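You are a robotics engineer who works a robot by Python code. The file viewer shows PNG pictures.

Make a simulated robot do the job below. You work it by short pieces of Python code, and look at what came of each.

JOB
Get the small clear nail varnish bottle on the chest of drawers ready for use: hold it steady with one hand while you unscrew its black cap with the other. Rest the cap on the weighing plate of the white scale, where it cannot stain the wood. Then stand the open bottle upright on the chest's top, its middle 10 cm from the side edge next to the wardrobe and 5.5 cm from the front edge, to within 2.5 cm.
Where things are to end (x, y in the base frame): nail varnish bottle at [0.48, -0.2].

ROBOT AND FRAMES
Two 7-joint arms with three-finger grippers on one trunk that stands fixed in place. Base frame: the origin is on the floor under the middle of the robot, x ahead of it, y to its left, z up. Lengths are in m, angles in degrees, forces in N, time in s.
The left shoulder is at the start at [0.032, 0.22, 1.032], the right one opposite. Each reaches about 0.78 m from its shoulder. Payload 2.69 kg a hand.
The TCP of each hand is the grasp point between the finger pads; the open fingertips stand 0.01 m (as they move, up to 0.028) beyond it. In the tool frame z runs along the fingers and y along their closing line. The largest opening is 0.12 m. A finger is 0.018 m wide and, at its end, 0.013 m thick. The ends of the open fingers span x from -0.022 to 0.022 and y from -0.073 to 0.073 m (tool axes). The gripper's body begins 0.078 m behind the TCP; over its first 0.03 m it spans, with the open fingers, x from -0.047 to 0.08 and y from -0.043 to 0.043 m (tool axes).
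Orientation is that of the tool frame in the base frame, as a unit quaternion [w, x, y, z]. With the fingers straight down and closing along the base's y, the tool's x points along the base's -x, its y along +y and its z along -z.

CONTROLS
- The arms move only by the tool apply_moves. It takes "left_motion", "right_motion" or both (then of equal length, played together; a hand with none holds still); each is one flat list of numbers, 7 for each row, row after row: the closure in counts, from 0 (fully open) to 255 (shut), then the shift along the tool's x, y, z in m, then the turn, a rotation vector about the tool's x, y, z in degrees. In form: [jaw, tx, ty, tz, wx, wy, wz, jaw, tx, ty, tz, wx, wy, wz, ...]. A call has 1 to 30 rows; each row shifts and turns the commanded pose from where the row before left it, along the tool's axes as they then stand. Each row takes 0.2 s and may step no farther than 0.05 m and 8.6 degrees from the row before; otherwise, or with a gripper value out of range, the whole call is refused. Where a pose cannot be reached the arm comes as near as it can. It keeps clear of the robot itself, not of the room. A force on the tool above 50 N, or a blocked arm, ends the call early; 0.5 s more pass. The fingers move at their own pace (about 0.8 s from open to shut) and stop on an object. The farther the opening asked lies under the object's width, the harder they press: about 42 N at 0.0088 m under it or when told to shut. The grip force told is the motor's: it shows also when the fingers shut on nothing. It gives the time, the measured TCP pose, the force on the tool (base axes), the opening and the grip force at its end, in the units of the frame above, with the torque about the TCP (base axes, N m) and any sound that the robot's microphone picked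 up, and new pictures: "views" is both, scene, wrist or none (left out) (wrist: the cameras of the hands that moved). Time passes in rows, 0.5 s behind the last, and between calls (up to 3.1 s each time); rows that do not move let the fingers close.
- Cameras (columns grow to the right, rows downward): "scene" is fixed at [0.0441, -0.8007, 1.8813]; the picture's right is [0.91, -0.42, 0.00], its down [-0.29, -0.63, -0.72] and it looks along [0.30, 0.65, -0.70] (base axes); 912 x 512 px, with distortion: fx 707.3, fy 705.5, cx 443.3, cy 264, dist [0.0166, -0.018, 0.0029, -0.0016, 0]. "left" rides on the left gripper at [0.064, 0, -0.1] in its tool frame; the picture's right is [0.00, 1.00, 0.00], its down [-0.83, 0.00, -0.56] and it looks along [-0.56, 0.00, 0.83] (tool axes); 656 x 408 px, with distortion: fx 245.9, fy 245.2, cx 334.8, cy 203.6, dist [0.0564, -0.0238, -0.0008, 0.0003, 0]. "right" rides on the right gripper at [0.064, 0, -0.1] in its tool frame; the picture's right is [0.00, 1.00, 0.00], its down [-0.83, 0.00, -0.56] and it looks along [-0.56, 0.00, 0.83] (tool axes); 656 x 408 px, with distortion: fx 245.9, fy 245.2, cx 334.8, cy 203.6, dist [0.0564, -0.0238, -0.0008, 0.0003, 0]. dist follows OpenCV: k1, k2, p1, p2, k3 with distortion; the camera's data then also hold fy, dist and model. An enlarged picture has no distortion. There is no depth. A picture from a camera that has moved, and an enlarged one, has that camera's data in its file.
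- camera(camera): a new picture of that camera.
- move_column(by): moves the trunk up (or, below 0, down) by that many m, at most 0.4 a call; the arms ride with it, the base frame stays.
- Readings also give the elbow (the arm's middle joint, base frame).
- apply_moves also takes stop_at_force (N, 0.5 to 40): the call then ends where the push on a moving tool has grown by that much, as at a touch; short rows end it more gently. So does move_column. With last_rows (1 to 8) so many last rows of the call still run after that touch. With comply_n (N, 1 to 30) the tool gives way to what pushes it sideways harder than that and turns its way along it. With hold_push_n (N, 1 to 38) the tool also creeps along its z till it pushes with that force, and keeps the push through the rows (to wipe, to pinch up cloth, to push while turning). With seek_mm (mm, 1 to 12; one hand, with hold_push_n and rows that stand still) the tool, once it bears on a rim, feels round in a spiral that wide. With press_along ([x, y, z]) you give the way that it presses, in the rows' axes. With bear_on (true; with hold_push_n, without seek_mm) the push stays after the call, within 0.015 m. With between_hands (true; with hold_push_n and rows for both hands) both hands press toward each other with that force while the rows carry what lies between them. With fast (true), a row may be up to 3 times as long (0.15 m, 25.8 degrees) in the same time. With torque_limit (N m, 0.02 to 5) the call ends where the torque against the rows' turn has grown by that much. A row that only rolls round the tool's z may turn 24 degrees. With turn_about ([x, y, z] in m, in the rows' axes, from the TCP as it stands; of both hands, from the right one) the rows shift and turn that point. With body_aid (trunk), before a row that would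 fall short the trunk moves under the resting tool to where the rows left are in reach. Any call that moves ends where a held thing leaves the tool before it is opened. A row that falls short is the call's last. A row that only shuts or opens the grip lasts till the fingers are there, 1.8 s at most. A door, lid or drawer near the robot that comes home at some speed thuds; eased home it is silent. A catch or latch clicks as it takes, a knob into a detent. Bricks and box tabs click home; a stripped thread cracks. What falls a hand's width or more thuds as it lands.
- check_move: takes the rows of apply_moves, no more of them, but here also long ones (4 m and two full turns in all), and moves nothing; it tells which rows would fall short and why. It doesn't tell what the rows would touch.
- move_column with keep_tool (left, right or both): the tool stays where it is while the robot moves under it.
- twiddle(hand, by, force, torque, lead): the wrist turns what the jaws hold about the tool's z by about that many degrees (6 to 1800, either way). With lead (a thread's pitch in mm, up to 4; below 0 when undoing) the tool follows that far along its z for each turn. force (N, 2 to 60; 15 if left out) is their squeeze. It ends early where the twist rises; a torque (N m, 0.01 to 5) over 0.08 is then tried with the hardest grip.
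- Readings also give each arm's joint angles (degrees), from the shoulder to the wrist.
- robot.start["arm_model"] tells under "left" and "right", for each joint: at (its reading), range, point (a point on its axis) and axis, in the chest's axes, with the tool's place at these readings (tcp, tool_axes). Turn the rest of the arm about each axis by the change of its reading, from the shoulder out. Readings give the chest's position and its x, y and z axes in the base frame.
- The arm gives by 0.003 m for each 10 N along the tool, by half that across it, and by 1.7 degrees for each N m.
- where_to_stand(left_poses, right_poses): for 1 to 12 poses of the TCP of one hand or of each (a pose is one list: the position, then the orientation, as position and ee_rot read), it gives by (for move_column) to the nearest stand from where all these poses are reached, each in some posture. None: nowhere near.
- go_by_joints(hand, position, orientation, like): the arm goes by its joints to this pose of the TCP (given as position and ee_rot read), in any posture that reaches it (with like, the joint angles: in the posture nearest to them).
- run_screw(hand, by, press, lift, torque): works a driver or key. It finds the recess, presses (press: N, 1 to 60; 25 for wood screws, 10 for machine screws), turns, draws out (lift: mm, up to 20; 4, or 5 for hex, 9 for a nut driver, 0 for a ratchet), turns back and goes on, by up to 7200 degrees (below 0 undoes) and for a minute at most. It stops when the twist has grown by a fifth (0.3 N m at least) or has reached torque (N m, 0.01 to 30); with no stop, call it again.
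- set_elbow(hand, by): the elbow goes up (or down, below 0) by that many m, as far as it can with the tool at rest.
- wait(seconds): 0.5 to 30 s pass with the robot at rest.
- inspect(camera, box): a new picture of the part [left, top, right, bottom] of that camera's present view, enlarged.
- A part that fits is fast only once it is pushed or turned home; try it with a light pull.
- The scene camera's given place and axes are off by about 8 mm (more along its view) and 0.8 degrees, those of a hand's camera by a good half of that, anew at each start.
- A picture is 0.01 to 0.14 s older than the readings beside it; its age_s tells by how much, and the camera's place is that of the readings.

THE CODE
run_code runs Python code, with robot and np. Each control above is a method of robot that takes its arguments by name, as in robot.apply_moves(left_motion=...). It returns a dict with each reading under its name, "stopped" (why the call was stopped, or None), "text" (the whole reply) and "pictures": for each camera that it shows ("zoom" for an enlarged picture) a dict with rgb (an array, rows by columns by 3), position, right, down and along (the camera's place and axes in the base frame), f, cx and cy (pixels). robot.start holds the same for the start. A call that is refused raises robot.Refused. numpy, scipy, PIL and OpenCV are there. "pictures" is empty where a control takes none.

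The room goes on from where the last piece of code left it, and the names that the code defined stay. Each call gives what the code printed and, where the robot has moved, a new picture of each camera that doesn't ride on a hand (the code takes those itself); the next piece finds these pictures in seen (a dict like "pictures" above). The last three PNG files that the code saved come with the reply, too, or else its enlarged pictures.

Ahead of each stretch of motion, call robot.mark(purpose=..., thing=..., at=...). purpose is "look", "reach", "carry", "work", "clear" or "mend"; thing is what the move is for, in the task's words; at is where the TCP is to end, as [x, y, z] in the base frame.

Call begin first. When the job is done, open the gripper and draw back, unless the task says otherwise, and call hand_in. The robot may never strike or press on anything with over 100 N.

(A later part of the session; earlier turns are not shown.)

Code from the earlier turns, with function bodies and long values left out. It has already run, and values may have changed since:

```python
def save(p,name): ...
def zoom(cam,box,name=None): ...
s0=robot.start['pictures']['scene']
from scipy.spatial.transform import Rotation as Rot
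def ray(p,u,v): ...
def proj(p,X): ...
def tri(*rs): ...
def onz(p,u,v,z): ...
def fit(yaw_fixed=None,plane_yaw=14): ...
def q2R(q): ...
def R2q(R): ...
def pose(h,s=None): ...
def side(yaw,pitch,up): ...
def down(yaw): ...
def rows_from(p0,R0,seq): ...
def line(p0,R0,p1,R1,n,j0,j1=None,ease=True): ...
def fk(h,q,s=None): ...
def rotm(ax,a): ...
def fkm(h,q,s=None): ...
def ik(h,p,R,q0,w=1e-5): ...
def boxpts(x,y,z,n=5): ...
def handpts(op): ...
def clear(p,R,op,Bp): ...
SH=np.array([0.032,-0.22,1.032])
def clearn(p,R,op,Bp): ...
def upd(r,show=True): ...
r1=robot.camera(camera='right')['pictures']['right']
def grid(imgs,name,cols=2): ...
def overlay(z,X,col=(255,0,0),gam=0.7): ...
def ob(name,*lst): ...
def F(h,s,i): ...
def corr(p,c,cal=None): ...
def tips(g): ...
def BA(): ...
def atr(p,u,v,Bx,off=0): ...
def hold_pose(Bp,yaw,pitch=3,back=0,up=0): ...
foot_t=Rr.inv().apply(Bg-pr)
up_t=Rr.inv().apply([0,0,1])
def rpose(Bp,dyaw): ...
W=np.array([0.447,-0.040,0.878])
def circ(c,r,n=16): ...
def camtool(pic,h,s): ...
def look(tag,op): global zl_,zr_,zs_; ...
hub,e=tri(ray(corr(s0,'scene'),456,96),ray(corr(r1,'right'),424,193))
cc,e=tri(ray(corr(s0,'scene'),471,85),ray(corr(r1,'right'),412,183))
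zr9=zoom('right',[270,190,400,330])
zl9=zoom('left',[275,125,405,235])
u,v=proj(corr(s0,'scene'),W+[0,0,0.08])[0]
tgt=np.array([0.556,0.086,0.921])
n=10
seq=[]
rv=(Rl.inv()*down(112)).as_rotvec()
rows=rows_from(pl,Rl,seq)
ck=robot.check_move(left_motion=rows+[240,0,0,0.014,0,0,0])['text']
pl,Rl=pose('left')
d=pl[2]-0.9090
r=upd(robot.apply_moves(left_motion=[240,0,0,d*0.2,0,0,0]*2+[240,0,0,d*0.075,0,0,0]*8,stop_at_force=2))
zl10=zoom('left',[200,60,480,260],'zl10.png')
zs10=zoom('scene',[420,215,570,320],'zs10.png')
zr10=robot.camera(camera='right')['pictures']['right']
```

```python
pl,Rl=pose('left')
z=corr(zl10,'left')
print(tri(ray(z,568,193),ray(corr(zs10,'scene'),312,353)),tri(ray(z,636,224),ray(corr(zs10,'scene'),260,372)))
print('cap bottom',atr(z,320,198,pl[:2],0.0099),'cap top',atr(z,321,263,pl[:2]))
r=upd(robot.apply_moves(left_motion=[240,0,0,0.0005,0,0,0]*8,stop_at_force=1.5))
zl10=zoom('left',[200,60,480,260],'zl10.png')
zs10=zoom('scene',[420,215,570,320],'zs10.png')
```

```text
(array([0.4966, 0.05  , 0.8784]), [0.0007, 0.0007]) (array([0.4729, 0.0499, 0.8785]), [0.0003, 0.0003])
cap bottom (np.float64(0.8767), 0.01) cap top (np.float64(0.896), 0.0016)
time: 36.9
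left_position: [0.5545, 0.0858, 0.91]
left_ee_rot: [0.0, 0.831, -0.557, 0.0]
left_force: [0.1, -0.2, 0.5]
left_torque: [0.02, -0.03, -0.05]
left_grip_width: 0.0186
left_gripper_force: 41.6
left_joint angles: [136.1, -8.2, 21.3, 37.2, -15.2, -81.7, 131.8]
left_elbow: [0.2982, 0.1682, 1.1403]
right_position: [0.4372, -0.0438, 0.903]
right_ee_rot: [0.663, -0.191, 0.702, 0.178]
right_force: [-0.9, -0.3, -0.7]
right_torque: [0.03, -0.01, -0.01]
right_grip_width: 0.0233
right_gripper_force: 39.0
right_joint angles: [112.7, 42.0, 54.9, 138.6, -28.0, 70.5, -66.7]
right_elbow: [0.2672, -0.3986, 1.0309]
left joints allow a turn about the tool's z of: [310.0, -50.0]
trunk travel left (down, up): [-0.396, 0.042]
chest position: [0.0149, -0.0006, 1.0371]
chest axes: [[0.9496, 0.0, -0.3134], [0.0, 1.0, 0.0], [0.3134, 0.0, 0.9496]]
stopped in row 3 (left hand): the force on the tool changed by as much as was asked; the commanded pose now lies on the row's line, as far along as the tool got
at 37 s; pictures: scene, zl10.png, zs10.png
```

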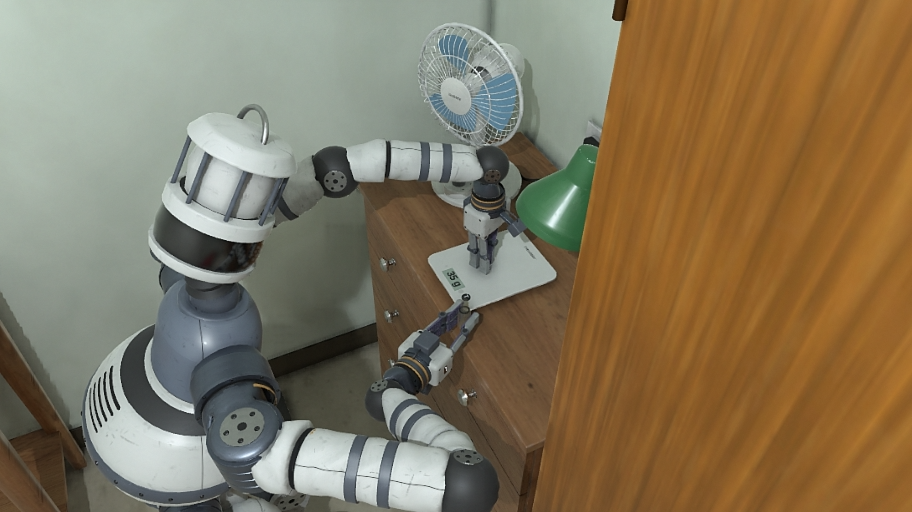

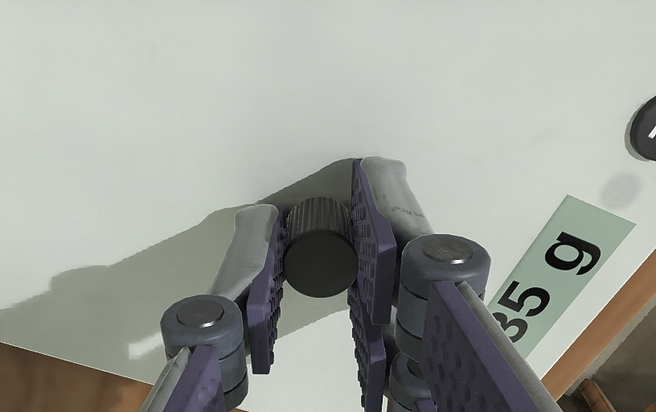

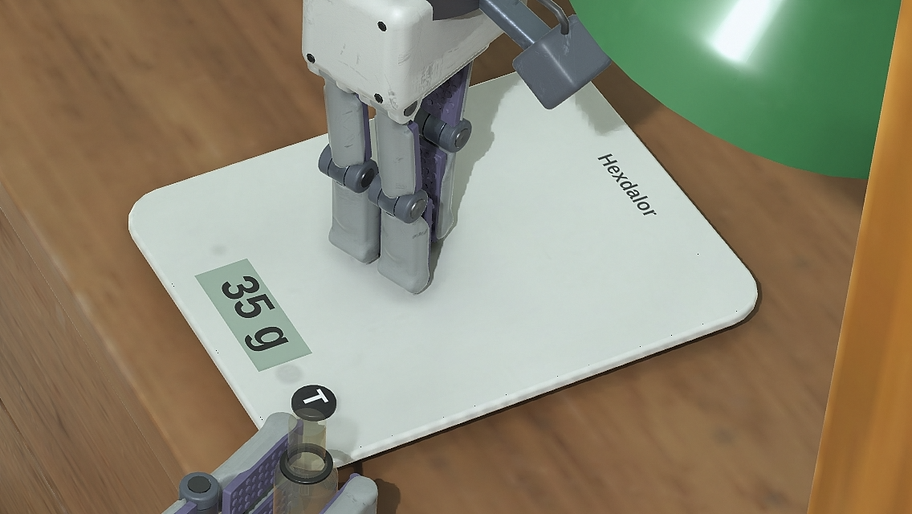

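```python
pl,Rl=pose('left'); end=np.array([0.46,0.125,1.03])
robot.mark(purpose='clear',thing='black cap',at=[float(x) for x in end])
seq=[(214,pl,Rl),(200,pl,Rl),(180,pl,Rl)]
n=9
for i in range(1,n+1):
    t=i/n; sz=0.3*t+0.7*(3*t*t-2*t**3); th=max(0,(t-0.33)/0.67); s=3*th*th-2*th**3
    seq.append((170*(1-t**1.5),np.r_[pl[:2]+(end-pl)[:2]*s,pl[2]+(end-pl)[2]*sz],Rl))
rows=rows_from(pl,Rl,seq)
ck=robot.check_move(left_motion=rows)['text']; print(ck); assert 'every row' in ck
r=upd(robot.apply_moves(left_motion=rows,views='wrist'))
save(r['pictures']['left'],'l11.png')
zs11=zoom('scene',[420,215,570,335],'zs11.png')
zs12=zoom('scene',[440,330,580,470],'zs12.png')
```

```text
every row is in reach
time: 40.4
left_position: [0.464, 0.1278, 1.0304]
left_ee_rot: [0.0, 0.83, -0.557, 0.001]
left_force: [-0.3, -0.3, -0.6]
left_torque: [0.02, -0.01, -0.01]
left_grip_width: 0.1202
left_gripper_force: 0.1
left_joint angles: [166.4, 1.8, 23.0, 69.9, -13.5, -81.0, 133.3]
left_elbow: [0.209, 0.2188, 1.264]
right_position: [0.4373, -0.0438, 0.903]
right_ee_rot: [0.663, -0.191, 0.701, 0.178]
right_force: [0.0, -0.1, 0.0]
right_torque: [0.01, 0.02, 0.02]
right_grip_width: 0.0233
right_gripper_force: 39.1
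right_joint angles: [112.7, 42.0, 54.8, 138.6, -28.0, 70.5, -66.7]
right_elbow: [0.2672, -0.3986, 1.0309]
left joints allow a turn about the tool's z of: [330.0, -60.0]
trunk travel left (down, up): [-0.396, 0.042]
chest position: [0.0149, -0.0005, 1.0372]
chest axes: [[0.9497, 0.0, -0.3132], [0.0, 1.0, -0.0001], [0.3132, 0.0001, 0.9497]]
at 40 s; pictures: scene, l11.png, zs11.png, zs12.png
```

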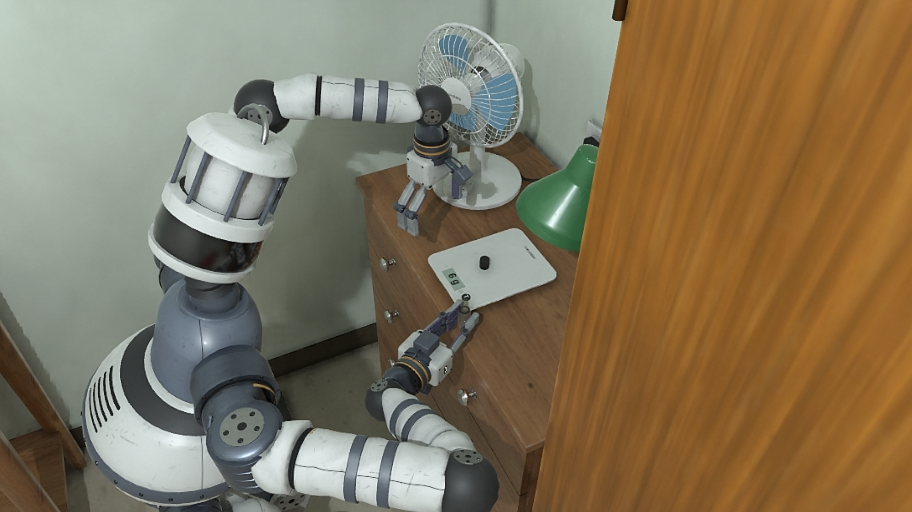

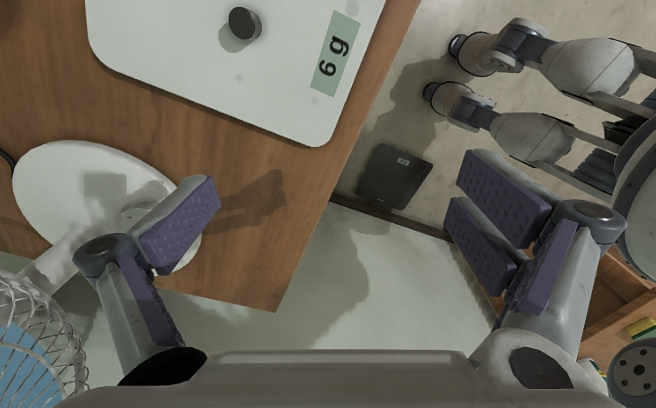

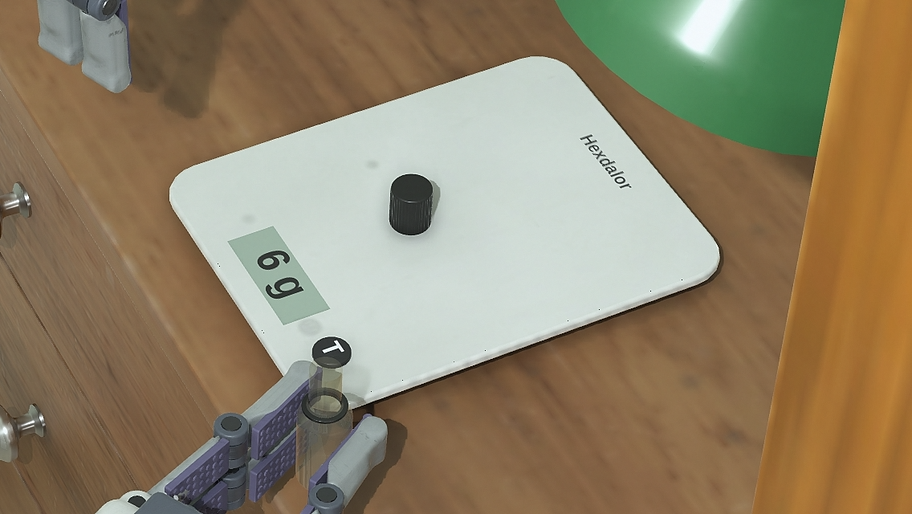

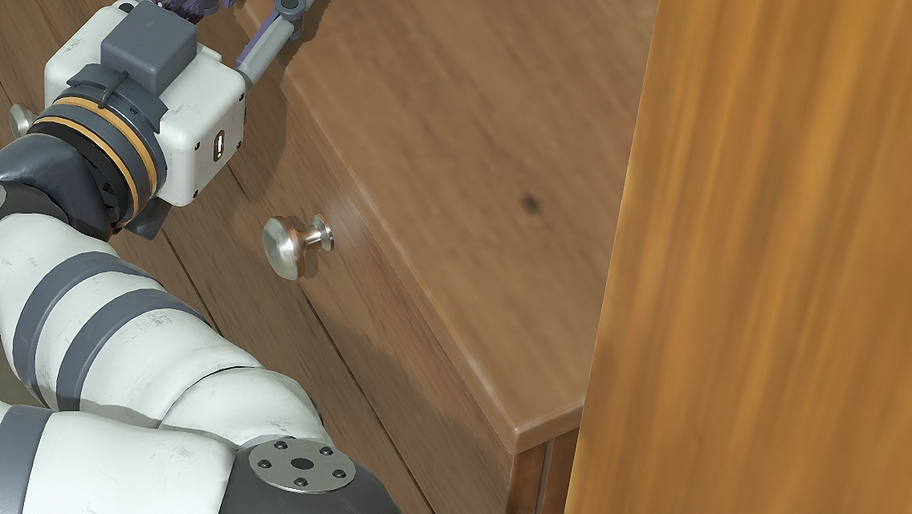

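```python
z=corr(zs12,'scene')
print('edge',onz(z,517,430,0.8595),onz(z,300,101,0.8595),onz(z,580,402,0.8595))
pr,Rr=pose('right'); B0=pr+Rr.apply(foot_t); Bt=np.array([0.483,-0.1995,0.867]); n=11; seq=[]
for i in range(1,n+1):
    t=i/n; s=3*t*t-2*t**3; tz=max(0,(t-0.5)/0.5); sz=3*tz*tz-2*tz**3
    p,R=rpose(np.r_[B0[:2]+(Bt-B0)[:2]*s,B0[2]+(Bt-B0)[2]*sz],5.6+(-5-5.6)*s); seq.append((232,p,R))
    print(p,round(np.linalg.norm(p-R.apply([0,0,0.2204])-SH),3),clear(p,R,0.024,Bt))
rows=rows_from(pr,Rr,seq)
ck=robot.check_move(right_motion=rows_from(pr,Rr,seq+[(232,p-[0,0,0.009],R)]))['text']; print(ck); assert 'every row' in ck
robot.mark(purpose='carry',thing='nail varnish bottle',at=[float(x) for x in p-[0,0,0.007]])
r=upd(robot.apply_moves(right_motion=rows))
assert not r['stopped']
pr,Rr=pose('right'); f=pr+Rr.apply(foot_t); print('foot',f,Rr.apply(up_t))
d=f[2]-0.8575; dn=Rr.inv().apply([0,0,-1.])
rows=[]
for fr in [0.2,0.2]+[0.075]*8: rows+=[232]+[float(x) for x in dn*d*fr]+[0,0,0]
r=upd(robot.apply_moves(right_motion=rows,stop_at_force=2))
pr,Rr=pose('right'); print('foot',pr+Rr.apply(foot_t),Rr.apply(up_t))
zs13=zoom('scene',[460,340,570,430],'zs13.png')
save(robot.camera(camera='right')['pictures']['right'],'r13.png')
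```

```text
edge [ 0.4326 -0.2996  0.8595] [ 0.4286 -0.0935  0.8595] [ 0.4653 -0.2994  0.8595]
[ 0.438  -0.0476  0.903 ] 0.253 f:0.019/0.115 b:0.035/0.107 c:0.052/0.131
[ 0.4402 -0.0577  0.903 ] 0.252 f:0.019/0.106 b:0.034/0.100 c:0.050/0.124
[ 0.4434 -0.073   0.903 ] 0.251 f:0.019/0.091 b:0.032/0.091 c:0.048/0.114
[ 0.4474 -0.0918  0.903 ] 0.25 f:0.019/0.073 b:0.030/0.080 c:0.046/0.103
[ 0.4519 -0.1128  0.903 ] 0.251 f:0.019/0.053 b:0.027/0.072 c:0.043/0.094
[ 0.4566 -0.1344  0.9027] 0.253 f:0.018/0.031 b:0.024/0.068 c:0.039/0.087
[ 0.4611 -0.1554  0.901 ] 0.256 f:0.017/0.011 b:0.022/0.069 c:0.036/0.084
[ 0.4651 -0.1742  0.8984] 0.261 f:0.014/0.000 b:0.019/0.073 c:0.033/0.084
[ 0.4684 -0.1894  0.8956] 0.266 f:0.011/0.000 b:0.017/0.075 c:0.031/0.087
[ 0.4705 -0.1996  0.8933] 0.269 f:0.009/0.000 b:0.016/0.076 c:0.029/0.088
[ 0.4713 -0.2033  0.8924] 0.271 f:0.008/0.001 b:0.015/0.077 c:0.029/0.089
every row is in reach
time: 43.0
left_position: [0.4642, 0.1278, 1.0304]
left_ee_rot: [0.001, 0.83, -0.557, 0.0]
left_force: [0.2, 0.1, 0.9]
left_torque: [0.0, -0.04, 0.02]
left_grip_width: 0.1202
left_gripper_force: 0.0
left_joint angles: [166.5, 1.8, 23.0, 69.7, -13.5, -81.2, 133.2]
left_elbow: [0.2097, 0.2169, 1.2628]
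right_position: [0.4724, -0.2049, 0.8957]
right_ee_rot: [0.678, -0.123, 0.715, 0.115]
right_force: [-0.7, 0.7, -0.6]
right_torque: [0.0, -0.01, -0.03]
right_grip_width: 0.0233
right_gripper_force: 39.3
right_joint angles: [118.6, 70.4, 47.2, 134.8, -39.5, 51.9, -59.8]
right_elbow: [0.1535, -0.4897, 1.0343]
right joints allow a turn about the tool's z of: [250.0, -200.0]
trunk travel left (down, up): [-0.396, 0.042]
chest position: [0.0143, -0.0008, 1.0375]
chest axes: [[0.949, 0.0, -0.3152], [0.0, 1.0, 0.0], [0.3152, 0.0, 0.949]]
foot [ 0.4841 -0.2011  0.8703] [-0.0007  0.0008  1.    ]
time: 45.0
left_position: [0.464, 0.1278, 1.0303]
left_ee_rot: [0.0, 0.83, -0.557, 0.0]
left_force: [1.0, -0.5, -0.1]
left_torque: [0.02, -0.02, 0.01]
left_grip_width: 0.1202
left_gripper_force: 0.0
left_joint angles: [166.5, 1.8, 23.0, 69.7, -13.5, -81.2, 133.2]
left_elbow: [0.2097, 0.2169, 1.2628]
right_position: [0.4718, -0.2033, 0.8854]
right_ee_rot: [0.678, -0.122, 0.716, 0.115]
right_force: [0.5, -0.2, 0.2]
right_torque: [0.02, 0.0, 0.0]
right_grip_width: 0.0233
right_gripper_force: 39.6
right_joint angles: [116.9, 69.6, 46.8, 133.9, -41.6, 53.1, -58.5]
right_elbow: [0.157, -0.4857, 1.0302]
right joints allow a turn about the tool's z of: [250.0, -190.0]
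trunk travel left (down, up): [-0.395, 0.043]
chest position: [0.0142, -0.0008, 1.0375]
chest axes: [[0.949, 0.0, -0.3152], [0.0, 1.0, 0.0], [0.3152, 0.0, 0.949]]
stopped in row 8 (right hand): the force on the tool changed by as much as was asked; the commanded pose now lies on the row's line, as far along as the tool got
foot [ 0.4834 -0.1995  0.86  ] [ 0.0009 -0.0003  1.    ]
at 45 s; pictures: scene, zs13.png, r13.png
```

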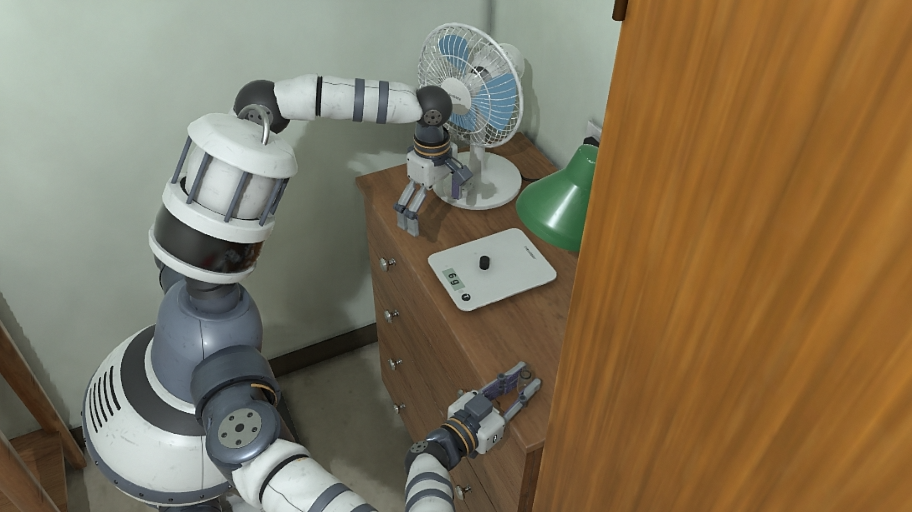

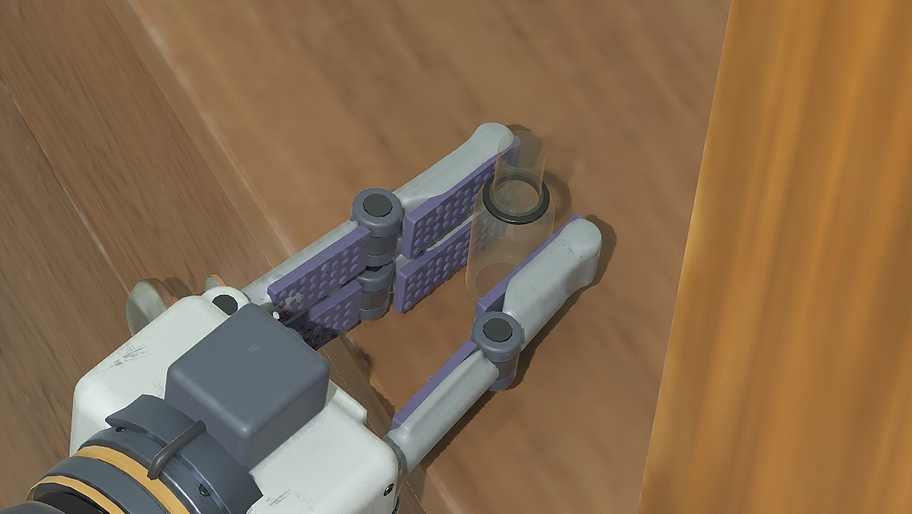

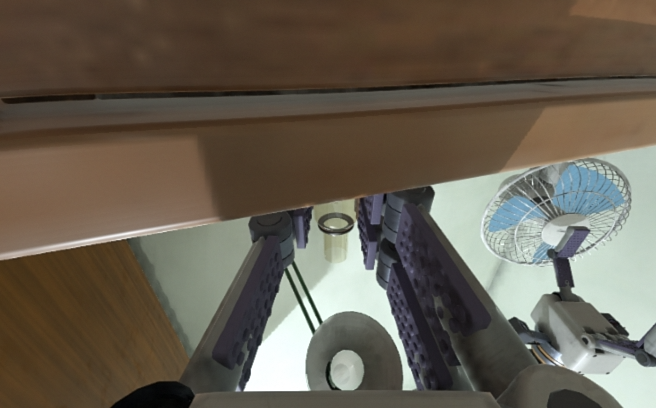

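```python
pr,Rr=pose('right'); Bf=pr+Rr.apply(foot_t); end=np.array([0.435,-0.222,1.01]); Re=side(32,22,False)
rv=(Rr.inv()*Re).as_rotvec()
seq=[(208,pr,Rr),(196,pr,Rr),(178,pr,Rr),(150,pr,Rr)]; n=10
for i in range(1,n+1):
    t=i/n; s=3*t*t-2*t**3; j=max(0,150*(1-1.5*t))
    p=pr+(end-pr)*s; R=Rr*Rot.from_rotvec(rv*s); seq.append((j,p,R))
    print(p,round(np.linalg.norm(p-R.apply([0,0,0.2204])-SH),3),clear(p,R,0.12*(1-min(205,j+45)/255),Bf))
rows=rows_from(pr,Rr,seq)
ck=robot.check_move(right_motion=rows)['text']; print(ck); assert 'every row' in ck
robot.mark(purpose='clear',thing='nail varnish bottle',at=[float(x) for x in end])
r=upd(robot.apply_moves(right_motion=rows,views='wrist'))
r14=r['pictures']['right']; save(r14,'r14.png')
zs14=zoom('scene',[460,330,580,460],'zs14.png')
```

```text
[ 0.4708 -0.2038  0.8889] 0.271 f:0.004/0.008 b:0.016/0.078 c:0.030/0.090
[ 0.468  -0.2052  0.8984] 0.265 f:0.013/0.014 b:0.018/0.081 c:0.032/0.094
[ 0.4639 -0.2073  0.9123] 0.256 f:0.026/0.019 b:0.027/0.085 c:0.038/0.100
[ 0.4588 -0.2099  0.9293] 0.249 f:0.042/0.024 b:0.045/0.093 c:0.046/0.107
[ 0.4534 -0.2127  0.9477] 0.245 f:0.059/0.030 b:0.067/0.103 c:0.057/0.115
[ 0.448  -0.2154  0.9661] 0.246 f:0.077/0.037 b:0.089/0.113 c:0.073/0.123
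[ 0.4429 -0.218   0.9831] 0.25 f:0.093/0.046 b:0.110/0.125 c:0.091/0.132
[ 0.4388 -0.2201  0.997 ] 0.255 f:0.106/0.055 b:0.127/0.135 c:0.107/0.142
[ 0.436  -0.2215  1.0065] 0.26 f:0.116/0.062 b:0.138/0.143 c:0.118/0.150
[ 0.435 -0.222  1.01 ] 0.262 f:0.119/0.064 b:0.143/0.146 c:0.122/0.153
every row is in reach
time: 48.9
left_position: [0.4641, 0.1278, 1.0303]
left_ee_rot: [0.0, 0.83, -0.557, 0.0]
left_force: [-0.5, 0.7, -0.3]
left_torque: [0.0, -0.03, 0.05]
left_grip_width: 0.1202
left_gripper_force: 0.0
left_joint angles: [166.5, 1.8, 23.0, 69.7, -13.5, -81.2, 133.2]
left_elbow: [0.2097, 0.2169, 1.2628]
right_position: [0.4335, -0.2214, 1.0103]
right_ee_rot: [0.538, -0.228, 0.796, 0.155]
right_force: [-0.3, 0.2, 0.8]
right_torque: [-0.02, 0.01, -0.02]
right_grip_width: 0.1195
right_gripper_force: 0.1
right_joint angles: [169.2, 88.3, 43.8, 136.8, 73.9, 34.8, -150.1]
right_elbow: [0.0672, -0.5099, 1.0408]
right joints allow a turn about the tool's z of: [320.0, -20.0]
trunk travel left (down, up): [-0.395, 0.043]
chest position: [0.0142, -0.0008, 1.0375]
chest axes: [[0.949, 0.0, -0.3152], [0.0, 1.0, 0.0], [0.3152, 0.0, 0.949]]
at 49 s; pictures: scene, r14.png, zs14.png
```

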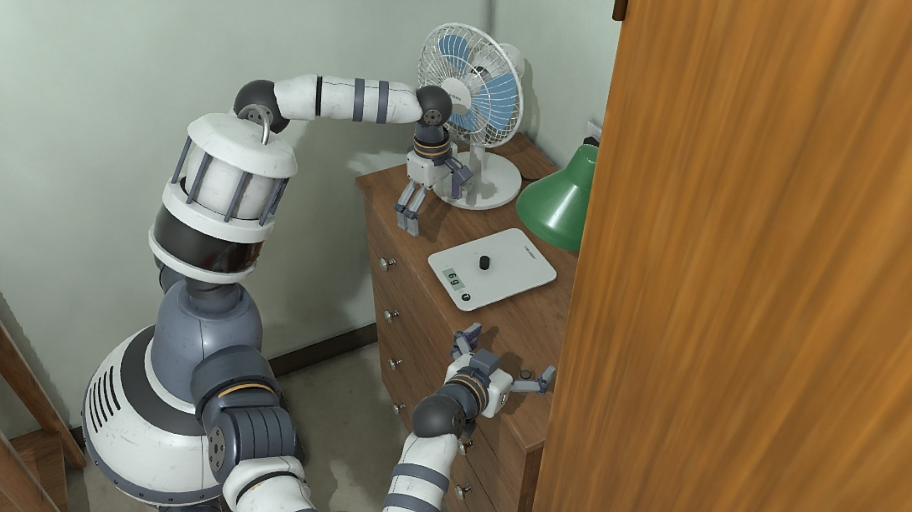

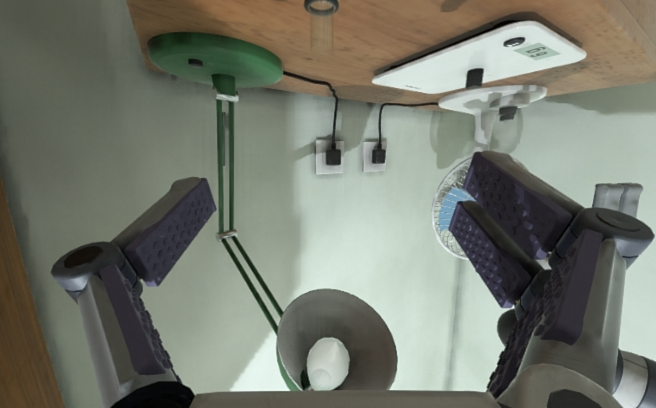

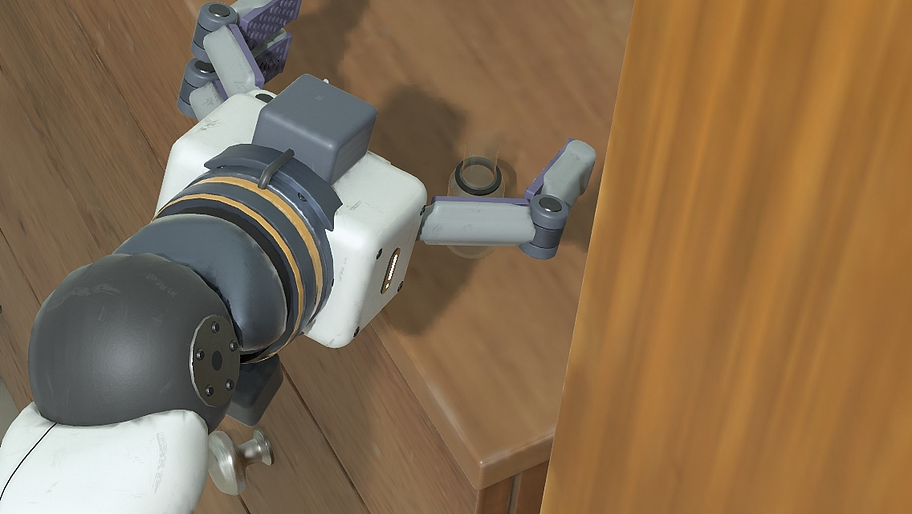

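```python
z=corr(zs14,'scene')
ring,e=tri(ray(z,478,176),ray(corr(r14,'right'),321,3)); print('ring',ring,e,onz(z,478,176,0.9052))
ft=onz(z,472,238,0.860); c=onz(z,481,464,0.859); print('foot',ft,'corner',c,'from front/side',(ft-c)[:2])
print('cap top',onz(corr(zs11,'scene'),412,188,0.900))
sN=robot.camera(camera='scene')['pictures']['scene']
grid([s0['rgb'][0:330,340:620],sN['rgb'][0:330,340:620]],'cmp.png')
```

```text
ring [ 0.484  -0.2012  0.9057] [0.0008, 0.0008] [ 0.4842 -0.2     0.9052]
foot [ 0.4851 -0.2004  0.86  ] corner [ 0.4322 -0.2995  0.859 ] from front/side [0.053  0.0992]
cap top [0.5567 0.0861 0.9   ]
at 49 s; pictures: cmp.png
```

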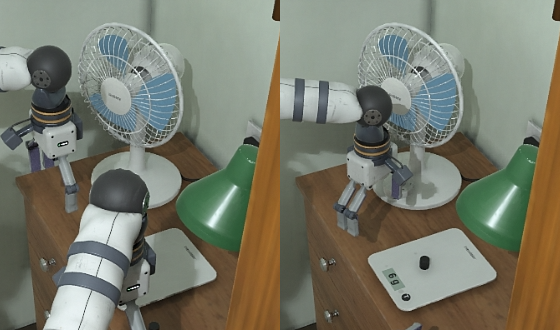

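Request:
hand_in()

```text
Handed in.
```

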